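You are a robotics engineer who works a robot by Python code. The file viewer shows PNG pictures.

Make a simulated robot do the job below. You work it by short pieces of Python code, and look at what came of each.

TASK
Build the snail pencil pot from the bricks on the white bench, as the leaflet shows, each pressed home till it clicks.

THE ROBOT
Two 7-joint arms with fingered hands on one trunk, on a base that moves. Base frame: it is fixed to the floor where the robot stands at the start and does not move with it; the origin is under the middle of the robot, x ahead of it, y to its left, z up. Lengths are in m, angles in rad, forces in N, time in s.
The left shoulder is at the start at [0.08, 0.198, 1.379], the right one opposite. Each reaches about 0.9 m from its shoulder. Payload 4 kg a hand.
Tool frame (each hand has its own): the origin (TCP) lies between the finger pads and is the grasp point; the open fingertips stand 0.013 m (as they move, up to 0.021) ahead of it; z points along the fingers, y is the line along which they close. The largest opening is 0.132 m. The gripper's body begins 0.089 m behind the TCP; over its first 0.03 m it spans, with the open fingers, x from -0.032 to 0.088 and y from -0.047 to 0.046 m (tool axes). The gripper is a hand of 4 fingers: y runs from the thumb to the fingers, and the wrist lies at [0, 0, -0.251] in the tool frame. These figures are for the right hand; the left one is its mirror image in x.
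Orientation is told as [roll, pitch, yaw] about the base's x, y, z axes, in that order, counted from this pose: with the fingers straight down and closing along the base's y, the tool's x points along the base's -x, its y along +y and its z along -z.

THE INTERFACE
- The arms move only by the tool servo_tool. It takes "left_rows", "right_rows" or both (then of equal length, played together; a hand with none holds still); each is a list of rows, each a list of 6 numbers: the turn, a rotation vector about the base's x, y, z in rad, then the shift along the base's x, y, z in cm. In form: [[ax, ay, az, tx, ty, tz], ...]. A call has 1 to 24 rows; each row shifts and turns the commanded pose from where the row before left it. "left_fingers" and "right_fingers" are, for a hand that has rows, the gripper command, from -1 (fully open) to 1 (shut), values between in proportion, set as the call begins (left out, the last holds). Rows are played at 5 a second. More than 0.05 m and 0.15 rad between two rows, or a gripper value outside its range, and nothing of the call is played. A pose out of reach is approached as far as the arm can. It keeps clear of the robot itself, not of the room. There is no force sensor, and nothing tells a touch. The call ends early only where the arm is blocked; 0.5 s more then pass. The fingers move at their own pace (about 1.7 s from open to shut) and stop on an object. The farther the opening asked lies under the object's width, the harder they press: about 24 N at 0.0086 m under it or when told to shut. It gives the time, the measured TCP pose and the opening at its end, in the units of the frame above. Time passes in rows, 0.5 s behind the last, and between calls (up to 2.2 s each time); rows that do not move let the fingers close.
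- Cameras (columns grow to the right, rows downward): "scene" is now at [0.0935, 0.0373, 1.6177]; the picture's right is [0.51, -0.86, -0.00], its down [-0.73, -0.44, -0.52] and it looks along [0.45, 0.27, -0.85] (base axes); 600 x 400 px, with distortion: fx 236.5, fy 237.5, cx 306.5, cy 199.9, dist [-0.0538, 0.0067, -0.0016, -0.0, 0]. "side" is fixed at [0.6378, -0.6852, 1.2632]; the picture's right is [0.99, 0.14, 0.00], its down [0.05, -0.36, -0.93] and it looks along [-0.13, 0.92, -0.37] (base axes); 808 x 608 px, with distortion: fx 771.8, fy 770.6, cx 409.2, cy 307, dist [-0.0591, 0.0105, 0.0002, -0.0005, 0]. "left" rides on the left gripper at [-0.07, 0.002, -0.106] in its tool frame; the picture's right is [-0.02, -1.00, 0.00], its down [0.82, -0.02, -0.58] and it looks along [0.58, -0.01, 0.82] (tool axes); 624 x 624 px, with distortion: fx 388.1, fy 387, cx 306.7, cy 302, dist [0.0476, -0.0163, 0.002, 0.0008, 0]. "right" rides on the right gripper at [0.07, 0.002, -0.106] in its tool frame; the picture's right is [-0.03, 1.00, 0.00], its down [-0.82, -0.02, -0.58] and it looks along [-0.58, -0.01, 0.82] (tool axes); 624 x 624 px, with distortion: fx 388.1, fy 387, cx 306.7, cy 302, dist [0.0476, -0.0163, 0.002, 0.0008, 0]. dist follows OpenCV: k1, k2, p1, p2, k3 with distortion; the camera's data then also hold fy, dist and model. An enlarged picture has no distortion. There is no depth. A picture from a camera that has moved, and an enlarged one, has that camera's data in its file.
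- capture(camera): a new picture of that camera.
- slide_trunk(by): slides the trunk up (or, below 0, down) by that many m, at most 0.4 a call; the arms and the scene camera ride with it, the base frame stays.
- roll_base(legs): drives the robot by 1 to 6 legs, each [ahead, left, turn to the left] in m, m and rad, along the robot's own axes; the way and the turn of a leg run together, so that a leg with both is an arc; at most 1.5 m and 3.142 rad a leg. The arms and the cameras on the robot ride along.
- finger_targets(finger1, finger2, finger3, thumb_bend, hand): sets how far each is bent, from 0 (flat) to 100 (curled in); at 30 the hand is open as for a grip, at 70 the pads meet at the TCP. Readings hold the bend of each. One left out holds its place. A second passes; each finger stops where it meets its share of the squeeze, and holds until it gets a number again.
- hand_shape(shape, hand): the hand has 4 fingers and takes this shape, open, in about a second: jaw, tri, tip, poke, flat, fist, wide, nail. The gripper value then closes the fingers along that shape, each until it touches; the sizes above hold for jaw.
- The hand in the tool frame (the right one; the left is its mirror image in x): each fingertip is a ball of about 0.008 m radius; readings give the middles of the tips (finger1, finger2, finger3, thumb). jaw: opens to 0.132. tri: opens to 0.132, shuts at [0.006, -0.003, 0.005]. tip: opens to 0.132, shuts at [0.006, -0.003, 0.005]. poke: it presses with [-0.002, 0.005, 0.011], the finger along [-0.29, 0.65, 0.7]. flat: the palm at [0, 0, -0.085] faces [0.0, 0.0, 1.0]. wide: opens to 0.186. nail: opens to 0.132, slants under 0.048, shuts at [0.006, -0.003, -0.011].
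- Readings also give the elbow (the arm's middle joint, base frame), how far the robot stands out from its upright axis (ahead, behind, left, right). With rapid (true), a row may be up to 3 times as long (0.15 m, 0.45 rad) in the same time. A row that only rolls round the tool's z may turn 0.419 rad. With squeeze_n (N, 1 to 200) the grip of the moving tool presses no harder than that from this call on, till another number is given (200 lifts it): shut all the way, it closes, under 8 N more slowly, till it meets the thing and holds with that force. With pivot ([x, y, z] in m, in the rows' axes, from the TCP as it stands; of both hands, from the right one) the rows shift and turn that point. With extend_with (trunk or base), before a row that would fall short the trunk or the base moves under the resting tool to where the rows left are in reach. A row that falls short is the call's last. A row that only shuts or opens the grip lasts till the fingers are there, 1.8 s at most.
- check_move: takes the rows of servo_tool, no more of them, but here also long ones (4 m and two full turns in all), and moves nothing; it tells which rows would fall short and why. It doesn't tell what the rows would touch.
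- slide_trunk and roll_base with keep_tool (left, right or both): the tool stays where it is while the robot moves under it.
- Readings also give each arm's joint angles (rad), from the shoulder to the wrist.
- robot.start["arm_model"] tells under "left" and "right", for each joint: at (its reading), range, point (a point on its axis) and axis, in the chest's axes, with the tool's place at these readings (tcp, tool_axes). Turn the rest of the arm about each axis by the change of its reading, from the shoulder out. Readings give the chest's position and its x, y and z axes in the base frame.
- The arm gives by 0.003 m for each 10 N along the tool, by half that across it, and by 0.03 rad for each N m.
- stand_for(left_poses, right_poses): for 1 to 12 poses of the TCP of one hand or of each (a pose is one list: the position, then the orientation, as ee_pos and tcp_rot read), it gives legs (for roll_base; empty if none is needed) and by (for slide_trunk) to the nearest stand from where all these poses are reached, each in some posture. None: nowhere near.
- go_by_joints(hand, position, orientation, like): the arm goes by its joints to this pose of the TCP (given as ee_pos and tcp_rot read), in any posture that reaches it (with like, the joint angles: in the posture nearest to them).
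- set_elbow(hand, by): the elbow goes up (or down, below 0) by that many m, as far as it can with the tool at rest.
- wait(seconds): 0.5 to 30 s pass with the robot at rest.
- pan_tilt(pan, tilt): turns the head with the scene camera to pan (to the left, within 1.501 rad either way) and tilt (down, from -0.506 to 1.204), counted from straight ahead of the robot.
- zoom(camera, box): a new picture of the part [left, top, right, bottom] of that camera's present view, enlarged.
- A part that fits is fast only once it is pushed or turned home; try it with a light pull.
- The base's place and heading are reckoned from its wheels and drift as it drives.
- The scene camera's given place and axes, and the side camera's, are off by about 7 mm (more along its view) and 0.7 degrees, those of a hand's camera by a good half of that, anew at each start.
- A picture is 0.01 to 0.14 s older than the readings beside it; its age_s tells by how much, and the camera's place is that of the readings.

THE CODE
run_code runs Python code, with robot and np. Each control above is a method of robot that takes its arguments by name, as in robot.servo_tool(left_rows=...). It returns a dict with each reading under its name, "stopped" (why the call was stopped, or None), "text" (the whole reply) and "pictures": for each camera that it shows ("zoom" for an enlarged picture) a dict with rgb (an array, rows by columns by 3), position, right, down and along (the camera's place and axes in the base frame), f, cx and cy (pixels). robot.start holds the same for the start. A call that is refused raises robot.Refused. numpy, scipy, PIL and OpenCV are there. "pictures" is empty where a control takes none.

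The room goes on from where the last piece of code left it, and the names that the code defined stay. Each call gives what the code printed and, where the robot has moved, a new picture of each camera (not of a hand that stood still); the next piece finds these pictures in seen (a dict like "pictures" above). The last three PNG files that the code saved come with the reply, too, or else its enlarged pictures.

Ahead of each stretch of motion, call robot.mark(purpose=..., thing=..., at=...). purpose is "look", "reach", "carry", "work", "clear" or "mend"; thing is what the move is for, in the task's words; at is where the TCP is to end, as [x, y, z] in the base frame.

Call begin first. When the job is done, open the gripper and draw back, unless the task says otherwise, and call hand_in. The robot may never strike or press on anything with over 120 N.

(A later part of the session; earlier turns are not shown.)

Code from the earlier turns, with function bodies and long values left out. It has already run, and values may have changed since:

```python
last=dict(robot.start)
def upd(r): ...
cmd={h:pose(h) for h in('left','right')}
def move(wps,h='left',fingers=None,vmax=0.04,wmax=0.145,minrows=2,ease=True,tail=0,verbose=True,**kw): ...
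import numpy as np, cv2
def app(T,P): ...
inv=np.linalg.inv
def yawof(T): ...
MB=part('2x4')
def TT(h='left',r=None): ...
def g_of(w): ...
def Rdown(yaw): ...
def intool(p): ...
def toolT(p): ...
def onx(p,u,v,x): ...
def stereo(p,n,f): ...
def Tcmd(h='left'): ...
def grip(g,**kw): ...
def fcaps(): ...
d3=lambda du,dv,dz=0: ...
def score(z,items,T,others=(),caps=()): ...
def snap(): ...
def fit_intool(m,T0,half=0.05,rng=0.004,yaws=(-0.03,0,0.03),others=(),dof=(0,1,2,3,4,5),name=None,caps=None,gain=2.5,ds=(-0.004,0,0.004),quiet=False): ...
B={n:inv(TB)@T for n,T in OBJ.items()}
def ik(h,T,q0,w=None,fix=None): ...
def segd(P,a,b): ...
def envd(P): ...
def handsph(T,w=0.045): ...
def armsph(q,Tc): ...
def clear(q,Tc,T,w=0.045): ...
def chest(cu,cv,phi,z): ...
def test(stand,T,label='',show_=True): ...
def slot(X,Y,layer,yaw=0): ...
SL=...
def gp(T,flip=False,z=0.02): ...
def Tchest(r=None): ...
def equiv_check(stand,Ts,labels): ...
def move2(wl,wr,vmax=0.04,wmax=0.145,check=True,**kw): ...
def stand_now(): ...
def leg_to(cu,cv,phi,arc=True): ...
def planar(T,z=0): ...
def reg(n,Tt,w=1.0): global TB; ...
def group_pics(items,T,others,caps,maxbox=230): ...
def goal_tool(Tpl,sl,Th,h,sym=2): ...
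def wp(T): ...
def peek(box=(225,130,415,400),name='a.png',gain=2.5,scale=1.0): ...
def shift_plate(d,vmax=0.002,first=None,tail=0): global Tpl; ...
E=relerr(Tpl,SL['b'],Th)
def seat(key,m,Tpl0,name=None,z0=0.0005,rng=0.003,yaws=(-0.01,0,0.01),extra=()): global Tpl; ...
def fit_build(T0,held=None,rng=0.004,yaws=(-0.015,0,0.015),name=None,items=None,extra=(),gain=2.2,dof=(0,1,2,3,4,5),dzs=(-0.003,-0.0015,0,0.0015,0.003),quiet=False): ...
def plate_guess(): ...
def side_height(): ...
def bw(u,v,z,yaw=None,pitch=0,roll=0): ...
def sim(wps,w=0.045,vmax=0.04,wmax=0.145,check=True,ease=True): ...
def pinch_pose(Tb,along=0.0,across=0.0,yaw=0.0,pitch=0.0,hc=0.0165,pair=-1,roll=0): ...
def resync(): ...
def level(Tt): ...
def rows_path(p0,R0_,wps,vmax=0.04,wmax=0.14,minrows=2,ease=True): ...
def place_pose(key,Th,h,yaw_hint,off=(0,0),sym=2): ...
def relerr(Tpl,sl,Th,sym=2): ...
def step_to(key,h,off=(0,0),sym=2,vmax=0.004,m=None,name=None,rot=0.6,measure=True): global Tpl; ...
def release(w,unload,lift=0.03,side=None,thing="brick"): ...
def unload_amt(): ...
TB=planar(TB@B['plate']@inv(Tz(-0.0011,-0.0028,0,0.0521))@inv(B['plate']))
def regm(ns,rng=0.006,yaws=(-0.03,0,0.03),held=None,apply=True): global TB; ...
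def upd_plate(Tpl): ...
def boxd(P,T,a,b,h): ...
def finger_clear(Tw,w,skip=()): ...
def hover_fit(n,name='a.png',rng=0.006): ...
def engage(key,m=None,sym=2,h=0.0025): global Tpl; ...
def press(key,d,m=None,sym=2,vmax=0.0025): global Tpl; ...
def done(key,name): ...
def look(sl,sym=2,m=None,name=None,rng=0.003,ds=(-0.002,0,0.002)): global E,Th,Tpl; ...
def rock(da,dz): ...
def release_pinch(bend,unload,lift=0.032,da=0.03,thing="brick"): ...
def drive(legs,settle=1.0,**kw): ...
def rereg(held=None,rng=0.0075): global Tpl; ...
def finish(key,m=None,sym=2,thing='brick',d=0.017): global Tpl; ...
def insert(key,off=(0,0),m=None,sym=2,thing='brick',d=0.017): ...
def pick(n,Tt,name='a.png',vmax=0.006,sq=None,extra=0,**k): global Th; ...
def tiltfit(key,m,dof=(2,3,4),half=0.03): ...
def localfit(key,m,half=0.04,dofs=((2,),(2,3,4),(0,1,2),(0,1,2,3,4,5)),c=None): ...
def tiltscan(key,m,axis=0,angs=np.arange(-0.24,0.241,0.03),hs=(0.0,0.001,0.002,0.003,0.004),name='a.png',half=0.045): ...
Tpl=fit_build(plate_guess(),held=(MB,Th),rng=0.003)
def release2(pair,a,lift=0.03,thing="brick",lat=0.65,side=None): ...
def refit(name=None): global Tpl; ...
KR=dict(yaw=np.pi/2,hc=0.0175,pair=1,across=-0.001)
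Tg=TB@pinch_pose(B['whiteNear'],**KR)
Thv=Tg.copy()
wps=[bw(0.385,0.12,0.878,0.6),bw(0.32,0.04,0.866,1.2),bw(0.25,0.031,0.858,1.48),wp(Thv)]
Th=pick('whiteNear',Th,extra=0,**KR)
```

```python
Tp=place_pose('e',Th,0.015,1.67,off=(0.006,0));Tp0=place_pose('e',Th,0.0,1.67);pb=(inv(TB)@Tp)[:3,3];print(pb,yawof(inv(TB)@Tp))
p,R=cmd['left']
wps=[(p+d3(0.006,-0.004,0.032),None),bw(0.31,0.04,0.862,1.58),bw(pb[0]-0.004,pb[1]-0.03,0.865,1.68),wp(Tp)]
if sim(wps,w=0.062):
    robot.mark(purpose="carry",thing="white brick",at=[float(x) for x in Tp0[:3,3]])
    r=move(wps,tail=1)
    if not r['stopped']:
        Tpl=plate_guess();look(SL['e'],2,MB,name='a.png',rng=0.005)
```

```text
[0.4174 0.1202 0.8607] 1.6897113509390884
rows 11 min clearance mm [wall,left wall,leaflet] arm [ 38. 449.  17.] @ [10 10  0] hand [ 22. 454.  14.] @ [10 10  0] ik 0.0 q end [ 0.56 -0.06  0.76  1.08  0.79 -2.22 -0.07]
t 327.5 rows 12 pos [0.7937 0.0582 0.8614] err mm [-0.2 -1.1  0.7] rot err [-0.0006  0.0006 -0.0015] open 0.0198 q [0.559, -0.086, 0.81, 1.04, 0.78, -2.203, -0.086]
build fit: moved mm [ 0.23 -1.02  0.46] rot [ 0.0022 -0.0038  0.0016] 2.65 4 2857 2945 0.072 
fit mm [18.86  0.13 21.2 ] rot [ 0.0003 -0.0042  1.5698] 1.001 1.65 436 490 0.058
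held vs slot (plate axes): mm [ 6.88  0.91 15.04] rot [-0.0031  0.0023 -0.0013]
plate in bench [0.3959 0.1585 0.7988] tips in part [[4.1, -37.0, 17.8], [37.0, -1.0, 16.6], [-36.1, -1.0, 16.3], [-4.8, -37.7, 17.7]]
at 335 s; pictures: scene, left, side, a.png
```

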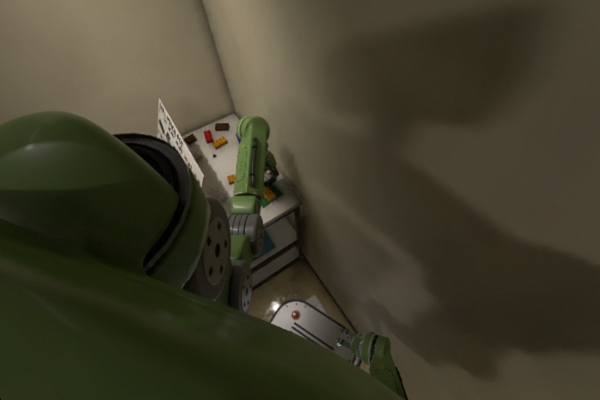

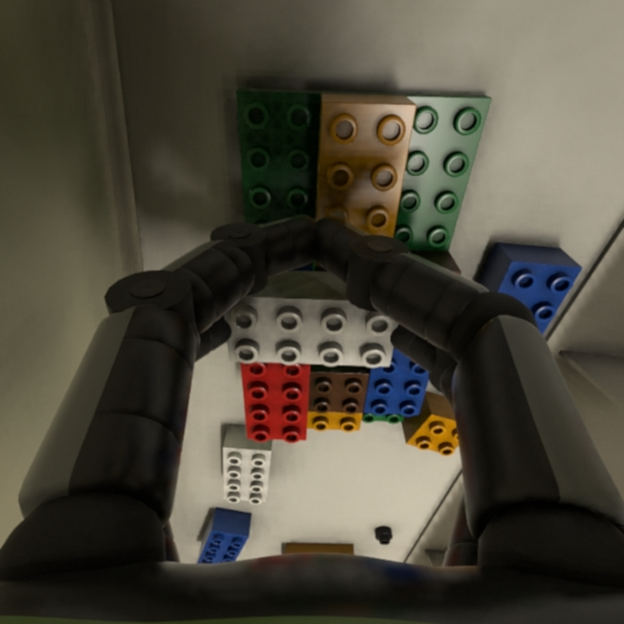

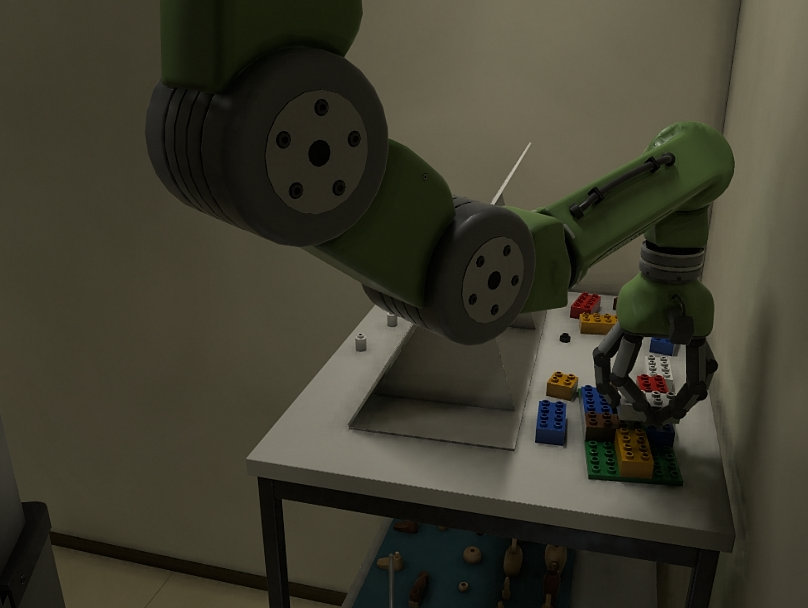

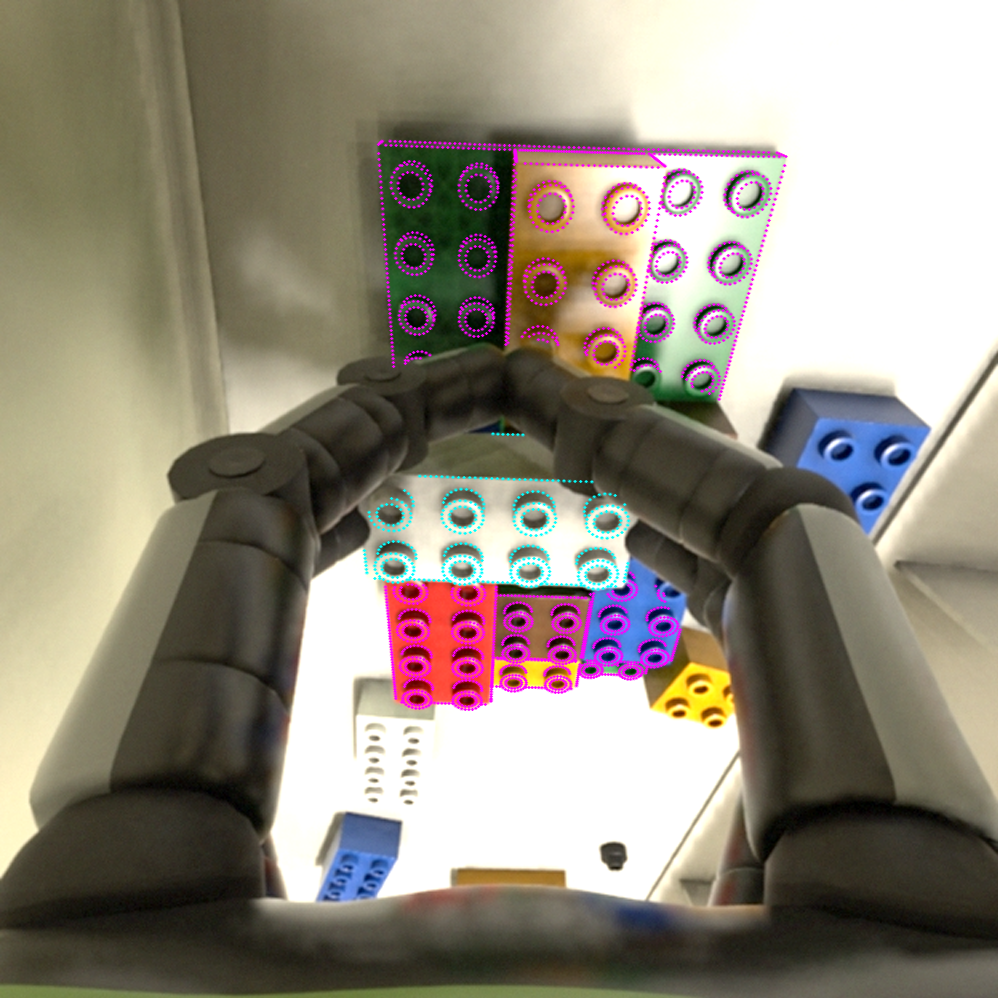

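```python
LAT=(0.0,0.0)
def press(key,d,m=None,sym=2,vmax=0.0025):
    global Tpl,Th,E
    m=m or MB
    shift_plate([LAT[0],LAT[1],-d],vmax=vmax,tail=1)
    snap();Tpl=fit_build(plate_guess(),held=(m,Th),rng=0.003)
    if len(m['studs'])>1:
        Th=tiltscan(key,m,angs=np.arange(-0.06,0.061,0.03),hs=(0,0.001,0.002,0.003));E=relerr(Tpl,SL[key],Th,sym)
    print('tips in slot',np.round(app(inv(Tpl@SL[key]),np.array(last['left_fingertips']))*1000,1).tolist())
    return E[2,3]
LAT=(0.0015,0)
res=insert('e',off=(0.0012,0),m=MB,thing="white brick",d=0.017)
print(res)
if res is not None: seat('e',MB,Tpl)
```

```text
plate at [0.3959 0.1585] -1.4511 z 0.7988
t 338.3 rows 5 pos [0.7937 0.0649 0.8512] err mm [ 0.6 -0.  -0.9] rot err [ 0.0008  0.0024 -0.0023] open 0.0198 q [0.569, -0.063, 0.78, 1.026, 0.759, -2.168, -0.117]
build fit: moved mm [-0.05  0.29 -0.33] rot [ 0.0024 -0.0017  0.0007] 1.79 4 3002 3095 0.077 
fit mm [18.87  0.11 21.13] rot [ 0.0029 -0.0031  1.5693] 1.017 1.78 431 489 0.067
held vs slot (plate axes): mm [ 1.31 -0.24  6.83] rot [-0.0045  0.005  -0.0007]
plate in bench [0.3968 0.1597 0.7968] tips in part [[4.1, -37.0, 17.8], [37.0, -1.0, 16.6], [-36.1, -0.9, 16.2], [-4.8, -37.7, 17.7]]
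t 347.1 rows 6 pos [0.7934 0.0657 0.8487] err mm [ 0.  -0.5  0.9] rot err [ 0.0027  0.0004 -0.0033] open 0.0198 q [0.571, -0.056, 0.768, 1.023, 0.749, -2.15, -0.131]
build fit: moved mm [ 0.21 -0.    0.38] rot [-0.0011 -0.0018 -0.001 ] 1.9 4 3009 3104 0.073 
fit mm [19.09  0.13 20.99] rot [0.0059 0.0009 1.5679] 1.023 1.76 430 493 0.065
held vs slot (plate axes): mm [-0.42 -0.02  3.26] rot [-0.0027  0.0112  0.0017]
plate in bench [0.3964 0.1591 0.7981] tips in part [[4.0, -37.1, 17.9], [37.0, -1.2, 16.4], [-36.1, -1.0, 16.1], [-4.9, -37.8, 17.7]]
plate at [0.3964 0.1591] -1.4532 z 0.7981
t 357.2 rows 8 pos [0.7936 0.065  0.8433] err mm [ 0.3  0.3 12.5] rot err [ 0.0197 -0.0019 -0.0033] open 0.0197 q [0.564, -0.052, 0.744, 1.028, 0.71, -2.103, -0.15]
build fit: moved mm [ 0.68 -0.81  0.12] rot [ 0.0019 -0.0063 -0.0006] 1.88 4 3207 3327 0.079 
e fit [0.02 0.23 0.15] [ 0.0066 -0.0058 -0.001 ] 1.05 439 497 0.058
corner heights [-0.14  0.23  0.07  0.44]
held vs slot (plate axes): mm [-0.23  0.02  0.15] rot [ 0.0058  0.0066 -0.001 ]
tips in slot [[5.1, -36.9, 14.6], [36.9, -0.9, 14.6], [-36.3, -1.2, 14.3], [-3.8, -37.6, 14.4]]
0.00014918269538074028
build fit: moved mm [0.02 0.02 0.19] rot [0.0013 0.0004 0.0004] 1.57 4 3112 3227 0.079 
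e height mm 0.10 (res 0.064 ) free fit [ 0.03  0.25 -0.03] [ 0.0058 -0.0029 -0.0014] 434 494 0.061
at 373 s; pictures: scene, left, side, a.png
```

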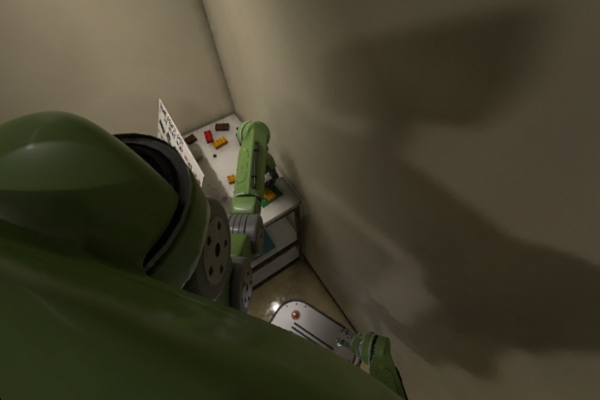

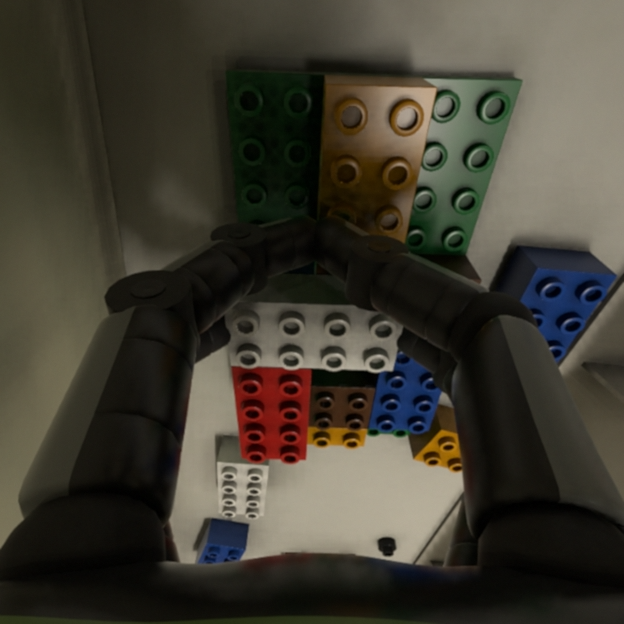

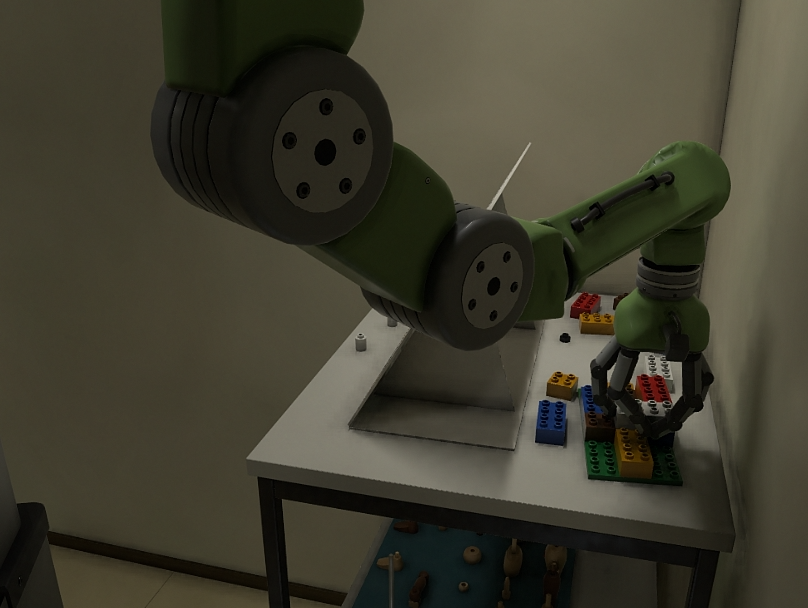

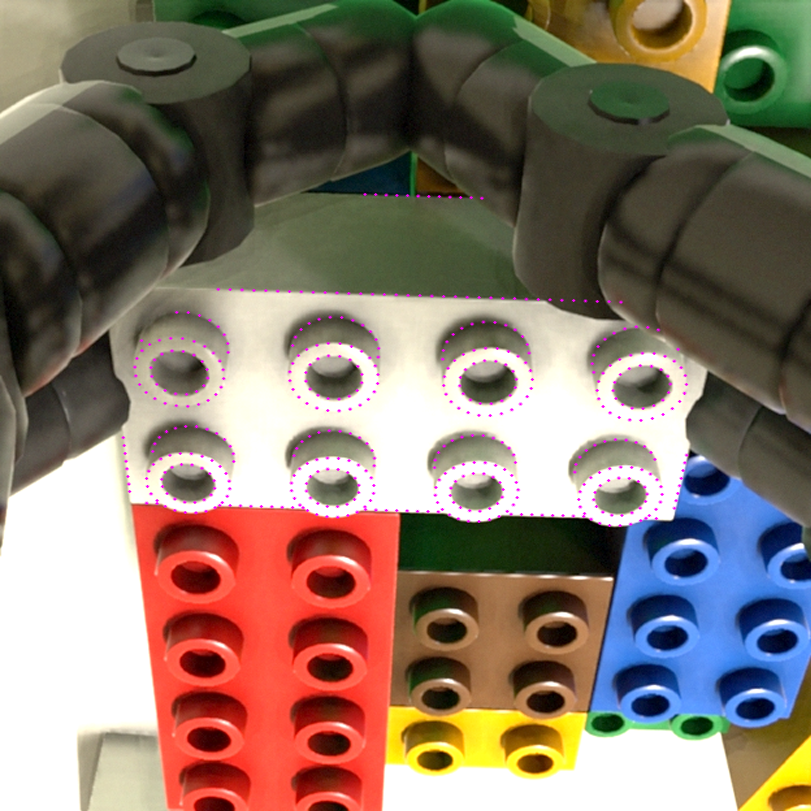

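```python
release2(1,0.045,lift=0.03,thing="white brick");done('e','whiteNear')
refit();_=tiltscan('e',MB,angs=(0,),hs=(0,0.001),name=None);seat('e',MB,Tpl,name='a.png')
```

```text
377.6 [[-0.0181, 0.0043, 0.0033], [0.018, 0.0466, 0.0053], [0.0178, -0.0442, 0.0048], [-0.0188, -0.0046, 0.0034]]
t 378.9 rows 5 pos [0.7935 0.0648 0.8724] err mm [-0.1 -0.6 -0. ] rot err [-0.0002  0.0025 -0.0033] open 0.0001 q [0.569, -0.063, 0.805, 1.058, 0.813, -2.255, -0.063]
build fit: moved mm [ 1.61 -1.28  0.57] rot [ 0.002  -0.0068 -0.0011] 2.23 4 4319 4503 0.078 
plate at [0.3953 0.1573] -1.4543 z 0.7989
e fit [-0.02  0.45 -0.23] [ 0.012  -0.0007 -0.0023] 1.09 285 310 0.056
corner heights [-0.45 -0.4  -0.06 -0.02]
build fit: moved mm [-0.02 -0.01 -0.04] rot [-0.0003  0.0005 -0.0001] 1.74 4 3728 3857 0.077 
e height mm 0.12 (res 0.063 ) free fit [-0.02  0.41 -0.15] [ 0.0114 -0.001  -0.0018] 280 310 0.055
at 379 s; pictures: scene, left, side, a.png
```

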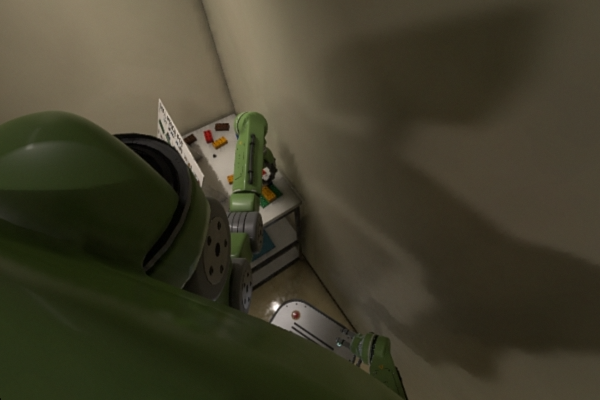

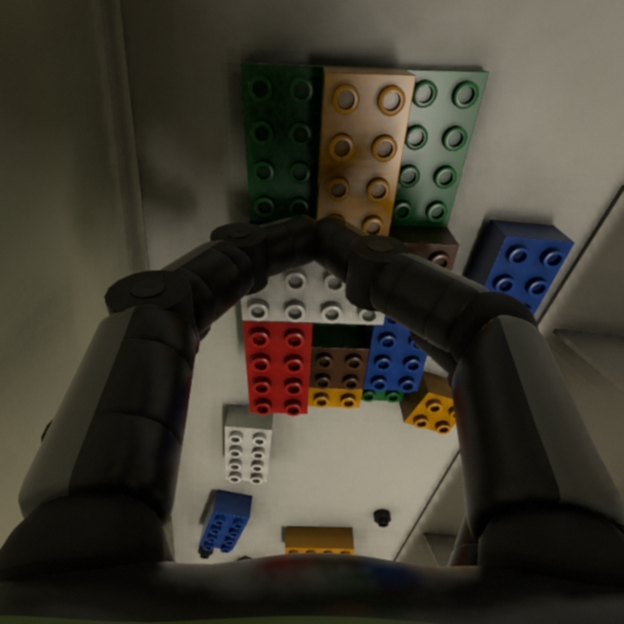

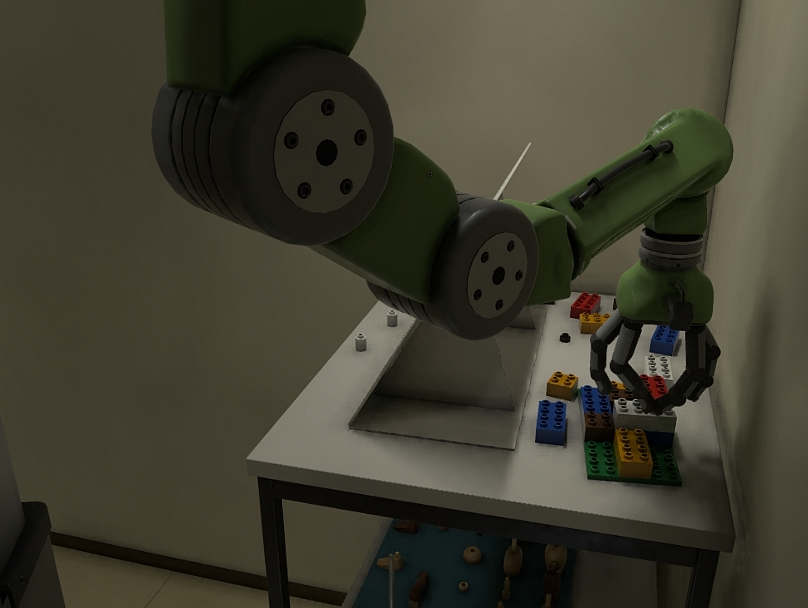

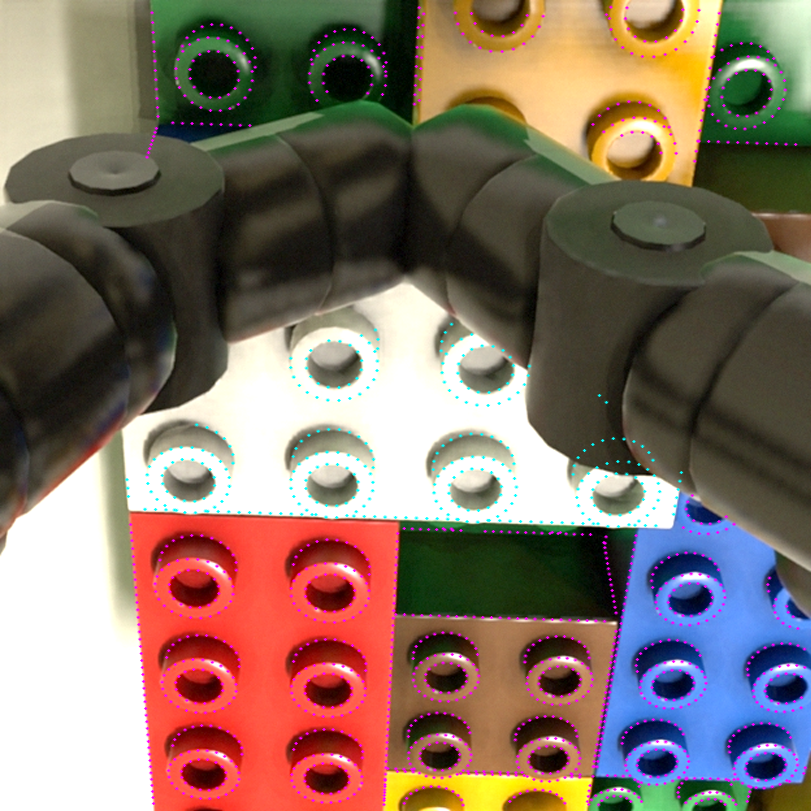

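```python
PIT=0.52
def test2(stand,T,label='',w=0.045,q3=0.6,allq=False):
    Tc=chest(*stand);Tl=inv(Tc)@T;wr=app(Tl,[0,0,-0.251]);d=wr[:2]-[0.079,0.197];q1=np.arctan2(d[1],d[0]);out=[]
    for q7 in(-2.5,-1.2,0,1.2,2.5):
        q,e=ik('left',Tl,np.array([q1,0.1,q3,1.2,0.75,-2.15,q7]),fix=(2,q3))
        if e<0.002 and not any(np.abs(q-o[0]).max()<0.2 for o in out):out.append((q,e))
    if not out:out=[(q,e)]
    for q,e in out[:(3 if allq else 1)]:
        ca,ch=clear(q,Tc,T,w)
        print(f'{label:12s} r={np.linalg.norm(d):.2f} D={np.linalg.norm(wr-[0.079,0.197,0]):.3f} err={e*1000:.0f} q',np.round(q,2),'arm',np.round(ca*1000),'hand',np.round(ch*1000))
def slotB(k): return B['plate']@SL[k]
def up(T,h): T=T.copy();T[2,3]+=h;return T
S5=(0.234,-0.32,0.0,1.36)
test2(S5,pinch_pose(B['whiteFar'],pair=0,hc=0.017),'whiteFar')
test2(S5,pinch_pose(B['whiteFar'],pair=0,hc=0.017,yaw=np.pi),'whiteFar r')
for y in(0,np.pi):test2(S5,pinch_pose(slotB('h'),pair=0,hc=0.017,yaw=y),'h')
test2(S5,pinch_pose(B['redFar'],along=-0.0135,pitch=PIT,hc=0.017),'redFar')
test2(S5,pinch_pose(slotB('g'),along=-0.0135,pitch=PIT,hc=0.017),'g lean+v',allq=True)
test2(S5,pinch_pose(slotB('g'),along=-0.0135,yaw=np.pi,pitch=PIT,hc=0.017),'g lean-v',allq=True)
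test2(S5[:3]+(1.28,),pinch_pose(B['brownFarR'],yaw=np.pi/2,pitch=PIT,hc=0.017),'brownFarR',w=0.074)
test2(S5,pinch_pose(slotB('j'),yaw=np.pi/2,pitch=PIT,hc=0.017),'j',w=0.074)
test2(S5,pinch_pose(B['blueMid'],yaw=np.pi/2,pitch=0.1,hc=0.017),'blueMid',w=0.074)
test2(S5[:3]+(1.33,),pinch_pose(B['blueFar'],yaw=-np.pi/2,pair=1,hc=0.017),'blueFar',w=0.074)
for y in(np.pi/2,-np.pi/2):test2(S5,pinch_pose(slotB('i'),yaw=y,pair=1,hc=0.017),'i',w=0.074)
for y in(0,np.pi):test2(S5,pinch_pose(slotB('l'),pair=0,hc=0.017,yaw=y),'l')
print(stand_now(),Tchest()[2,3])
```

```text
whiteFar     r=0.45 D=0.532 err=0 q [ 1.3   0.05  0.6   1.    0.68 -2.04 -0.58] arm [ 20. 262.  80.] hand [ 10. 268. 158.]
whiteFar r   r=0.45 D=0.532 err=0 q [ 1.3   0.05  0.6   1.    0.68 -2.04  2.56] arm [ 21. 262.  80.] hand [ 10. 215. 158.]
h            r=0.33 D=0.423 err=0 q [ 1.39 -0.32  0.6   1.57  0.87 -2.34 -1.97] arm [ 81. 366.  73.] hand [ 86. 354.  57.]
h            r=0.33 D=0.423 err=0 q [ 1.39 -0.32  0.6   1.57  0.87 -2.34  1.17] arm [ 81. 366.  73.] hand [ 34. 354.  95.]
redFar       r=0.52 D=0.610 err=0 q [ 1.59  0.44  0.6   0.29  0.41 -0.97 -1.61] arm [120. 169.  22.] hand [117.  68.  42.]
g lean+v     r=0.40 D=0.494 err=0 q [ 1.48 -0.33  1.22  0.63  1.3  -2.75  2.99] arm [106. 291.  47.] hand [ 82. 321.  55.]
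g lean-v     r=0.19 D=0.344 err=0 q [ 1.24 -0.8   0.6   1.89  0.19 -1.45 -0.68] arm [ 80. 513.  95.] hand [ 80. 412.  62.]
brownFarR    r=0.57 D=0.619 err=0 q [ 1.51  0.71  0.59  0.07  0.59 -1.09 -1.9 ] arm [106. 120.  51.] hand [33. 20. 80.]
j            r=0.27 D=0.381 err=0 q [ 1.56 -0.52  0.6   1.74  1.27 -2.15 -2.16] arm [120. 421.  35.] hand [ 36. 392.  69.]
blueMid      r=0.27 D=0.396 err=0 q [ 1.55 -0.52  0.6   1.68  0.68 -2.2   0.83] arm [120. 421.  34.] hand [103. 405.   8.]
blueFar      r=0.56 D=0.619 err=0 q [ 1.36  0.67  0.59  0.06  0.46 -1.58 -2.65] arm [ 25. 142. 111.] hand [ 29. 124. 102.]
i            r=0.33 D=0.407 err=0 q [ 1.28 -0.33  0.6   1.64  0.96 -2.46 -0.2 ] arm [ 47. 380.  94.] hand [ 30. 385.  99.]
i            r=0.36 D=0.434 err=0 q [ 1.32 -0.22  0.6   1.52  0.93 -2.43  2.88] arm [ 52. 344.  81.] hand [ 34. 297.  99.]
l            r=0.27 D=0.364 err=0 q [ 1.32 -0.5   0.6   1.81  0.95 -2.46 -1.82] arm [ 74. 429.  88.] hand [ 79. 418.  78.]
l            r=0.27 D=0.364 err=0 q [ 1.32 -0.5   0.6   1.81  0.95 -2.46  1.33] arm [ 74. 429.  88.] hand [ 26. 418. 101.]
[ 0.1852 -0.4522  0.4226] 1.3589
at 379 s; pictures: none, as the robot has not moved
```

```python
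for st in((0.234,-0.32,0.0,1.36),(0.234,-0.32,0.0,1.42),(0.234,-0.28,0.0,1.40),(0.234,-0.36,0.0,1.40)):
  for pit in(0.3,0.46,0.52):
    for q3 in(0.6,1.0):
        test2(st,pinch_pose(slotB('g'),along=-0.0135,pitch=pit,hc=0.017),f'{st[1]} {st[3]} {pit}',q3=q3)
```

```text
-0.32 1.36 0.3 r=0.35 D=0.442 err=0 q [ 1.45 -0.44  0.95  1.21  1.24 -2.71  2.99] arm [100. 344.  60.] hand [ 81. 340.  57.]
-0.32 1.36 0.3 r=0.35 D=0.442 err=0 q [ 1.45 -0.46  1.    1.17  1.2  -2.67  2.95] arm [100. 344.  60.] hand [ 81. 340.  57.]
-0.32 1.36 0.46 r=0.39 D=0.480 err=0 q [ 1.47 -0.38  1.18  0.78  1.29 -2.74  2.99] arm [104. 305.  51.] hand [ 82. 326.  55.]
-0.32 1.36 0.46 r=0.39 D=0.480 err=0 q [ 1.47 -0.38  1.18  0.78  1.29 -2.74  2.99] arm [104. 305.  51.] hand [ 82. 326.  55.]
-0.32 1.36 0.52 r=0.40 D=0.494 err=0 q [ 1.48 -0.33  1.22  0.63  1.3  -2.75  2.99] arm [106. 291.  47.] hand [ 82. 321.  55.]
-0.32 1.36 0.52 r=0.40 D=0.494 err=0 q [ 1.48 -0.33  1.22  0.63  1.3  -2.75  2.99] arm [106. 291.  48.] hand [ 82. 321.  55.]
-0.32 1.42 0.3 r=0.35 D=0.480 err=0 q [ 1.45 -0.27  0.6   1.29  1.04 -2.47  2.79] arm [100. 344.  61.] hand [ 81. 340.  57.]
-0.32 1.42 0.3 r=0.35 D=0.480 err=0 q [ 1.45 -0.44  1.    0.95  0.89 -2.27  2.63] arm [100. 344.  65.] hand [ 81. 340.  57.]
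-0.32 1.42 0.46 r=0.39 D=0.517 err=0 q [ 1.47 -0.14  0.6   1.09  1.23 -2.68  2.94] arm [104. 305.  51.] hand [ 82. 326.  55.]
-0.32 1.42 0.46 r=0.39 D=0.517 err=0 q [ 1.47 -0.28  1.    0.71  1.02 -2.41  2.71] arm [104. 305.  58.] hand [ 82. 326.  55.]
-0.32 1.42 0.52 r=0.40 D=0.532 err=0 q [ 1.48 -0.09  0.6   1.    1.3  -2.74  2.99] arm [106. 291.  48.] hand [ 82. 321.  55.]
-0.32 1.42 0.52 r=0.40 D=0.532 err=0 q [ 1.48 -0.22  1.    0.6   1.05 -2.44  2.72] arm [106. 291.  55.] hand [ 82. 321.  55.]
-0.28 1.4 0.3 r=0.31 D=0.438 err=0 q [ 1.44 -0.4   0.6   1.5   1.18 -2.64  2.94] arm [100. 344.  58.] hand [ 81. 340.  57.]
-0.28 1.4 0.3 r=0.31 D=0.438 err=0 q [ 1.44 -0.6   1.    1.19  0.99 -2.41  2.75] arm [100. 344.  60.] hand [ 81. 340.  57.]
-0.28 1.4 0.46 r=0.35 D=0.474 err=0 q [ 1.46 -0.41  0.89  1.09  1.28 -2.73  2.99] arm [104. 305.  49.] hand [ 82. 326.  55.]
-0.28 1.4 0.46 r=0.35 D=0.474 err=0 q [ 1.46 -0.45  1.    0.99  1.2  -2.63  2.91] arm [104. 305.  50.] hand [ 82. 326.  55.]
-0.28 1.4 0.52 r=0.36 D=0.488 err=0 q [ 1.47 -0.39  0.97  0.93  1.3  -2.74  2.99] arm [106. 291.  46.] hand [ 82. 321.  55.]
-0.28 1.4 0.52 r=0.36 D=0.488 err=0 q [ 1.47 -0.4   1.01  0.9   1.27 -2.71  2.97] arm [106. 291.  46.] hand [ 82. 321.  55.]
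-0.36 1.4 0.3 r=0.39 D=0.498 err=0 q [ 1.46 -0.14  0.6   1.2   1.1  -2.56  2.84] arm [100. 344.  62.] hand [ 81. 340.  57.]
-0.36 1.4 0.3 r=0.39 D=0.498 err=0 q [ 1.46 -0.3   1.    0.85  0.93 -2.33  2.67] arm [100. 344.  65.] hand [ 81. 340.  57.]
-0.36 1.4 0.46 r=0.43 D=0.535 err=0 q [ 1.48 -0.01  0.6   0.98  1.28 -2.74  2.98] arm [104. 305.  53.] hand [ 82. 326.  55.]
-0.36 1.4 0.46 r=0.43 D=0.535 err=0 q [ 1.48 -0.13  1.    0.57  1.03 -2.43  2.72] arm [104. 305.  59.] hand [ 82. 326.  55.]
-0.36 1.4 0.52 r=0.44 D=0.550 err=0 q [ 1.49  0.04  0.64  0.85  1.31 -2.76  2.99] arm [106. 291.  49.] hand [ 82. 321.  55.]
-0.36 1.4 0.52 r=0.44 D=0.550 err=0 q [ 1.49 -0.05  1.    0.44  1.04 -2.44  2.71] arm [106. 291.  57.] hand [ 82. 321.  55.]
at 379 s; pictures: none, as the robot has not moved
```

```python
KW=dict(pair=0,hc=0.017,roll=-0.06)
Tg=TB@pinch_pose(B['whiteFar'],**KW)
robot.mark(purpose="reach",thing="white brick",at=[float(x) for x in Tg[:3,3]])
leg=leg_to(0.233,-0.32,0.0);print(leg)
r=drive([leg],keep_tool='left');print(r['text'][-420:])
Tpl=fit_build(plate_guess(),rng=0.0075,yaws=np.arange(-0.03,0.031,0.01),dzs=(-0.0015,0,0.0015),name='a.png')
```

```text
[0.07502690336213529, 0.12012421924306377, -0.4225807296457858]
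t 386.3 stopped in leg 1: the robot was blocked (the scanner: something stands in the base's way); the commanded pose is now the measured one stand [ 0.2217 -0.336   0.0606] hand [0.4068 0.1278 0.8734] [1.094, -0.684, 0.995, 1.527, 0.86, -2.32, -0.162]
42, 0.0053]]
right_joint angles: [-0.541, -0.815, 0.599, 1.105, 2.864, 1.038, 1.834]
right_elbow: [0.4928, -0.6221, 1.0717]
trunk travel left (down, up): [-0.767, 0.073]
robot x, y, heading: [0.5375, -0.3658, -0.077]
stands out: [0.283, 0.275, 0.503, 0.34]
chest position: [0.5397, -0.3633, 1.3583]
chest axes: [[0.9971, -0.0762, -0.0001], [0.0762, 0.9971, -0.0002], [0.0001, 0.0002, 1.0]]
head pan, tilt: [0.552, 1.051]
build fit: moved mm [-1.6  -4.34  0.68] rot [ 0.0029 -0.006   0.0067] 2.91 4 4472 4679 0.081
at 386 s; pictures: scene, right, left, side, a.png
```

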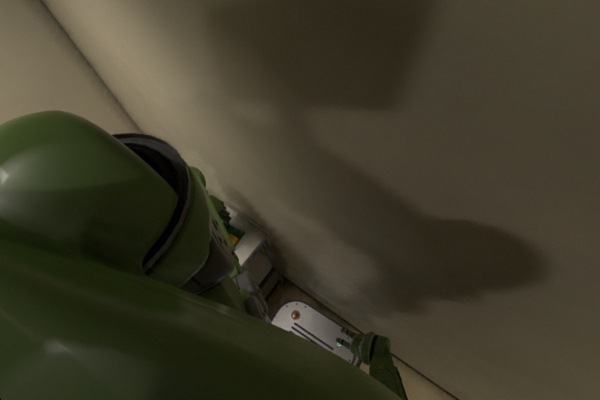

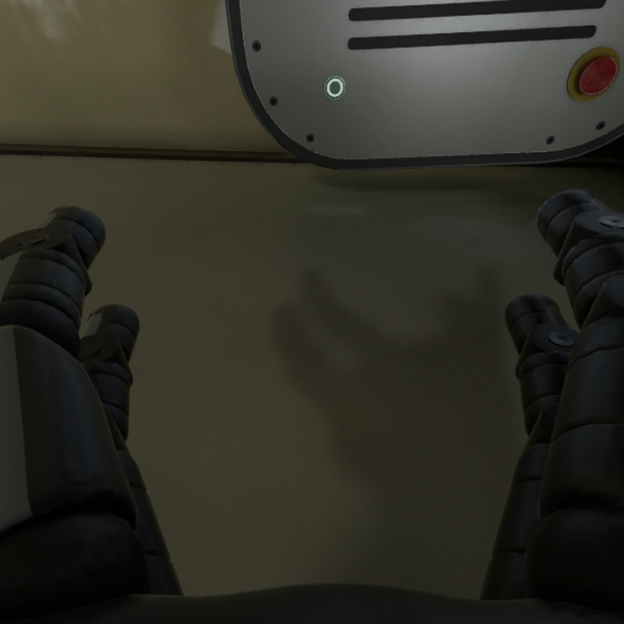

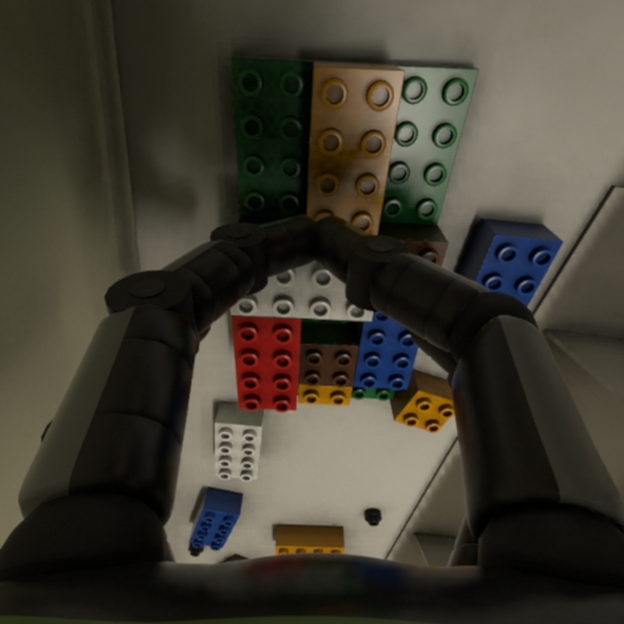

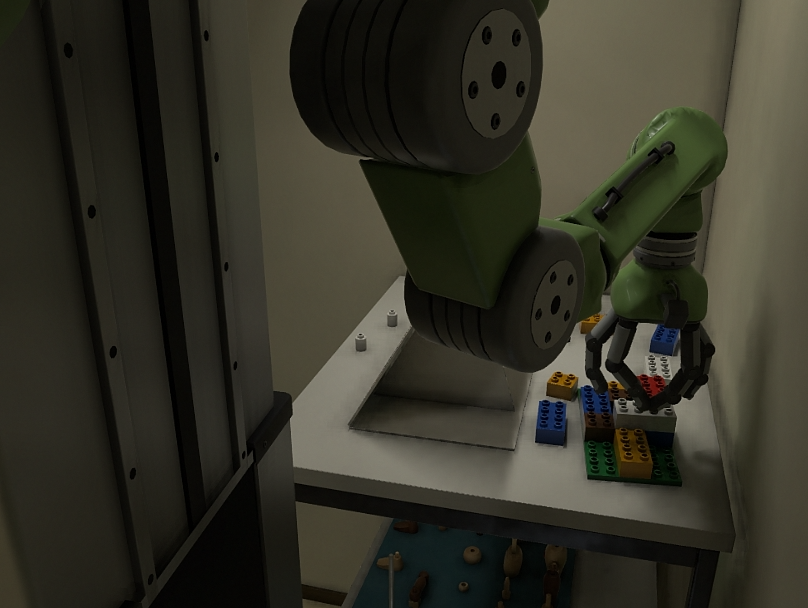

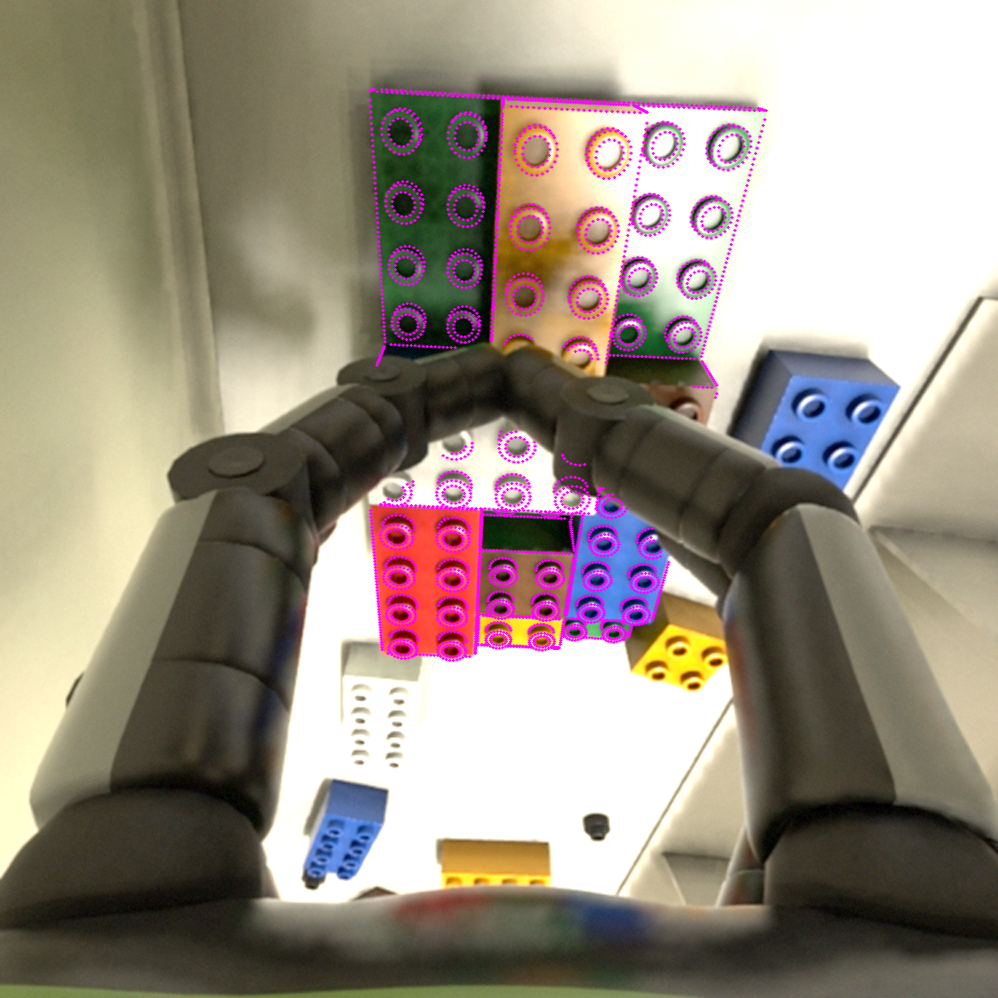

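```python
reg('plate',Tpl);st=stand_now();print(st)
regm(['blueMid','yel22','whiteFar'],apply=False)
SN=lambda z:tuple(stand_now())+(z,)
test2(SN(1.36),pinch_pose(B['whiteFar'],**KW),'whiteFar')
test2(SN(1.36),pinch_pose(slotB('h'),pair=0,hc=0.017),'h')
for z in(1.36,1.33):test2(SN(z),pinch_pose(B['redFar'],along=-0.0135,pitch=PIT,hc=0.017),'redFar')
test2(SN(1.42),pinch_pose(slotB('g'),along=-0.0135,pitch=PIT,hc=0.017),'g lean+v',q3=1.0)
test2(SN(1.26),pinch_pose(B['brownFarR'],yaw=np.pi/2,pitch=PIT,hc=0.017),'brownFarR',w=0.074)
test2(SN(1.36),pinch_pose(slotB('j'),yaw=np.pi/2,pitch=PIT,hc=0.017),'j',w=0.074)
test2(SN(1.36),pinch_pose(B['blueMid'],yaw=np.pi/2,pitch=0.1,hc=0.017),'blueMid',w=0.074)
test2(SN(1.30),pinch_pose(B['blueFar'],yaw=-np.pi/2,pair=1,hc=0.017),'blueFar',w=0.074)
```

```text
re-register by plate [-1.6 -4.3] 0.0067
[ 0.2229 -0.3359  0.0539]
blueMid offset mm [ 0.6 -0.4] 0.0016
yel22 offset mm [0.5 1. ] -0.0017
whiteFar offset mm [0.8 1.2] 0.0009
bench shift mm [0.6 0.6] turn 0.0021
whiteFar     r=0.46 D=0.543 err=0 q [ 1.23  0.1   0.6   0.93  0.7  -1.97 -0.6 ] arm [ 36. 262.  66.] hand [ 13. 268. 154.]
h            r=0.35 D=0.436 err=0 q [ 1.28 -0.27  0.6   1.51  0.86 -2.33 -1.92] arm [ 81. 366.  65.] hand [ 86. 354.  57.]
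redFar       r=0.54 D=0.620 err=0 q [ 1.49  0.59  0.58  0.04  0.35 -0.82 -1.62] arm [140. 169.  22.] hand [117.  68.  42.]
redFar       r=0.54 D=0.606 err=0 q [ 1.49  0.46  0.6   0.36  0.4  -1.06 -1.52] arm [140. 169.  14.] hand [117.  68.  42.]
g lean+v     r=0.42 D=0.543 err=0 q [ 1.38 -0.15  1.    0.51  1.03 -2.38  2.73] arm [106. 291.  48.] hand [ 82. 321.  55.]
brownFarR    r=0.59 D=0.624 err=0 q [ 1.42  0.81  0.52  0.04  0.57 -1.08 -1.86] arm [106. 120.  44.] hand [33. 20. 80.]
j            r=0.28 D=0.391 err=0 q [ 1.43 -0.48  0.6   1.71  1.23 -2.09 -2.12] arm [139. 421.  33.] hand [ 36. 392.  69.]
blueMid      r=0.28 D=0.405 err=0 q [ 1.42 -0.48  0.6   1.64  0.69 -2.22  0.92] arm [136. 421.  34.] hand [103. 405.   8.]
blueFar      r=0.58 D=0.623 err=0 q [ 1.27  0.77  0.55  0.04  0.48 -1.62 -2.6 ] arm [ 25. 142.  92.] hand [ 29. 124. 102.]
at 386 s; pictures: 904_zoom.png, 905_zoom.png, 906_zoom.png
```

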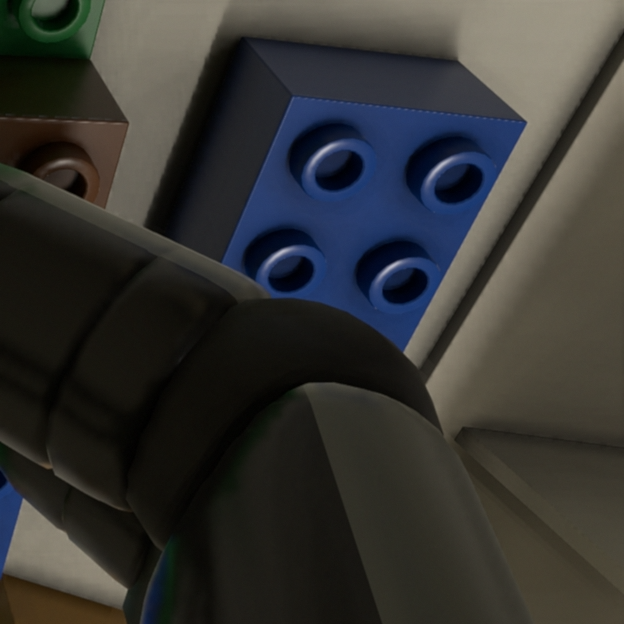

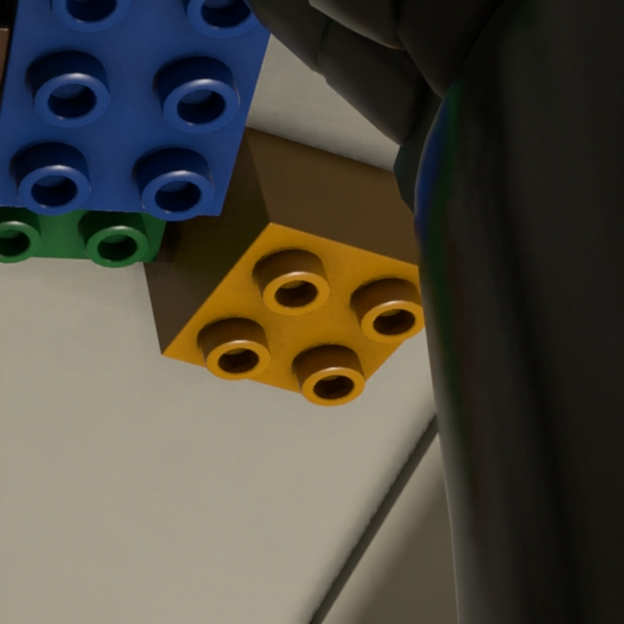

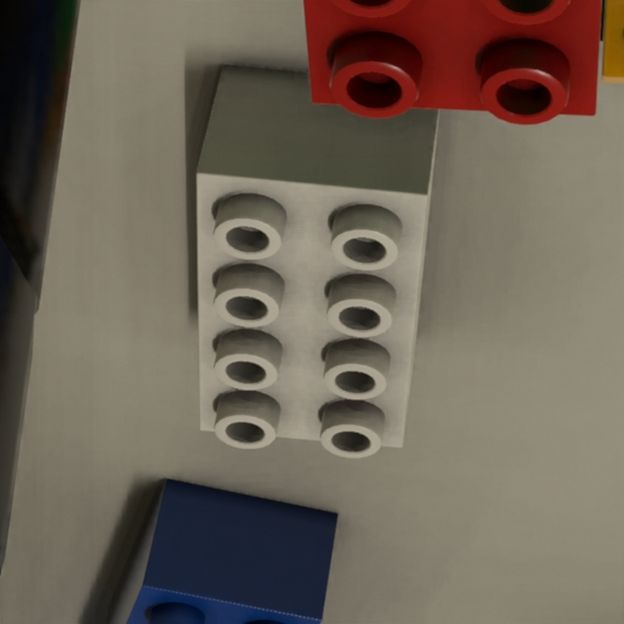

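```python
resync()
Tg=TB@pinch_pose(B['whiteFar'],**KW);Thv=up(Tg,0.036);finger_clear(Tg,0.046,skip=('whiteFar',))
wps=[bw(0.414,0.18,0.880,1.66),bw(0.428,0.285,0.874,1.61,roll=-0.05),wp(Thv)]
if sim(wps,w=0.046):
    robot.mark(purpose="reach",thing="white brick",at=[float(x) for x in Tg[:3,3]])
    r=move(wps,fingers=g_of(0.046),tail=1,vmax=0.035)
    if not r['stopped']: Th=hover_fit('whiteFar');print(last['left_fingertips'])
```

```text
hand clearance mm {'wall': np.float64(12.6), 'tail': np.float64(24.5), 'plate': np.float64(24.6), 'blueFar': np.float64(55.1)}
rows 9 min clearance mm [wall,left wall,leaflet] arm [ 36. 262.  67.] @ [8 8 8] hand [ 13. 268. 115.] @ [8 8 1] ik 0.0 q end [ 1.24  0.06  0.69  1.    0.79 -2.13 -0.51]
t 389.3 rows 11 pos [0.8318 0.2438 0.8547] err mm [ 0.8 -0.4 -1.6] rot err [-0.0029  0.0013  0.0029] open 0.0452 q [1.236, 0.042, 0.723, 0.965, 0.787, -2.122, -0.515]
fit mm [ 0.19 -3.41 55.17] rot [ 0.0605 -0.0052  0.0018] 0.756 2.55 548 623 0.066
whiteFar vs map mm [ 0.4 -0.3  1.1] 0.001
[[-0.0182, 0.0311, 0.0051], [0.018, 0.0311, 0.0054], [0.0176, -0.031, 0.0055], [-0.0193, -0.0311, 0.0052]]
at 389 s; pictures: scene, left, side, a.png
```

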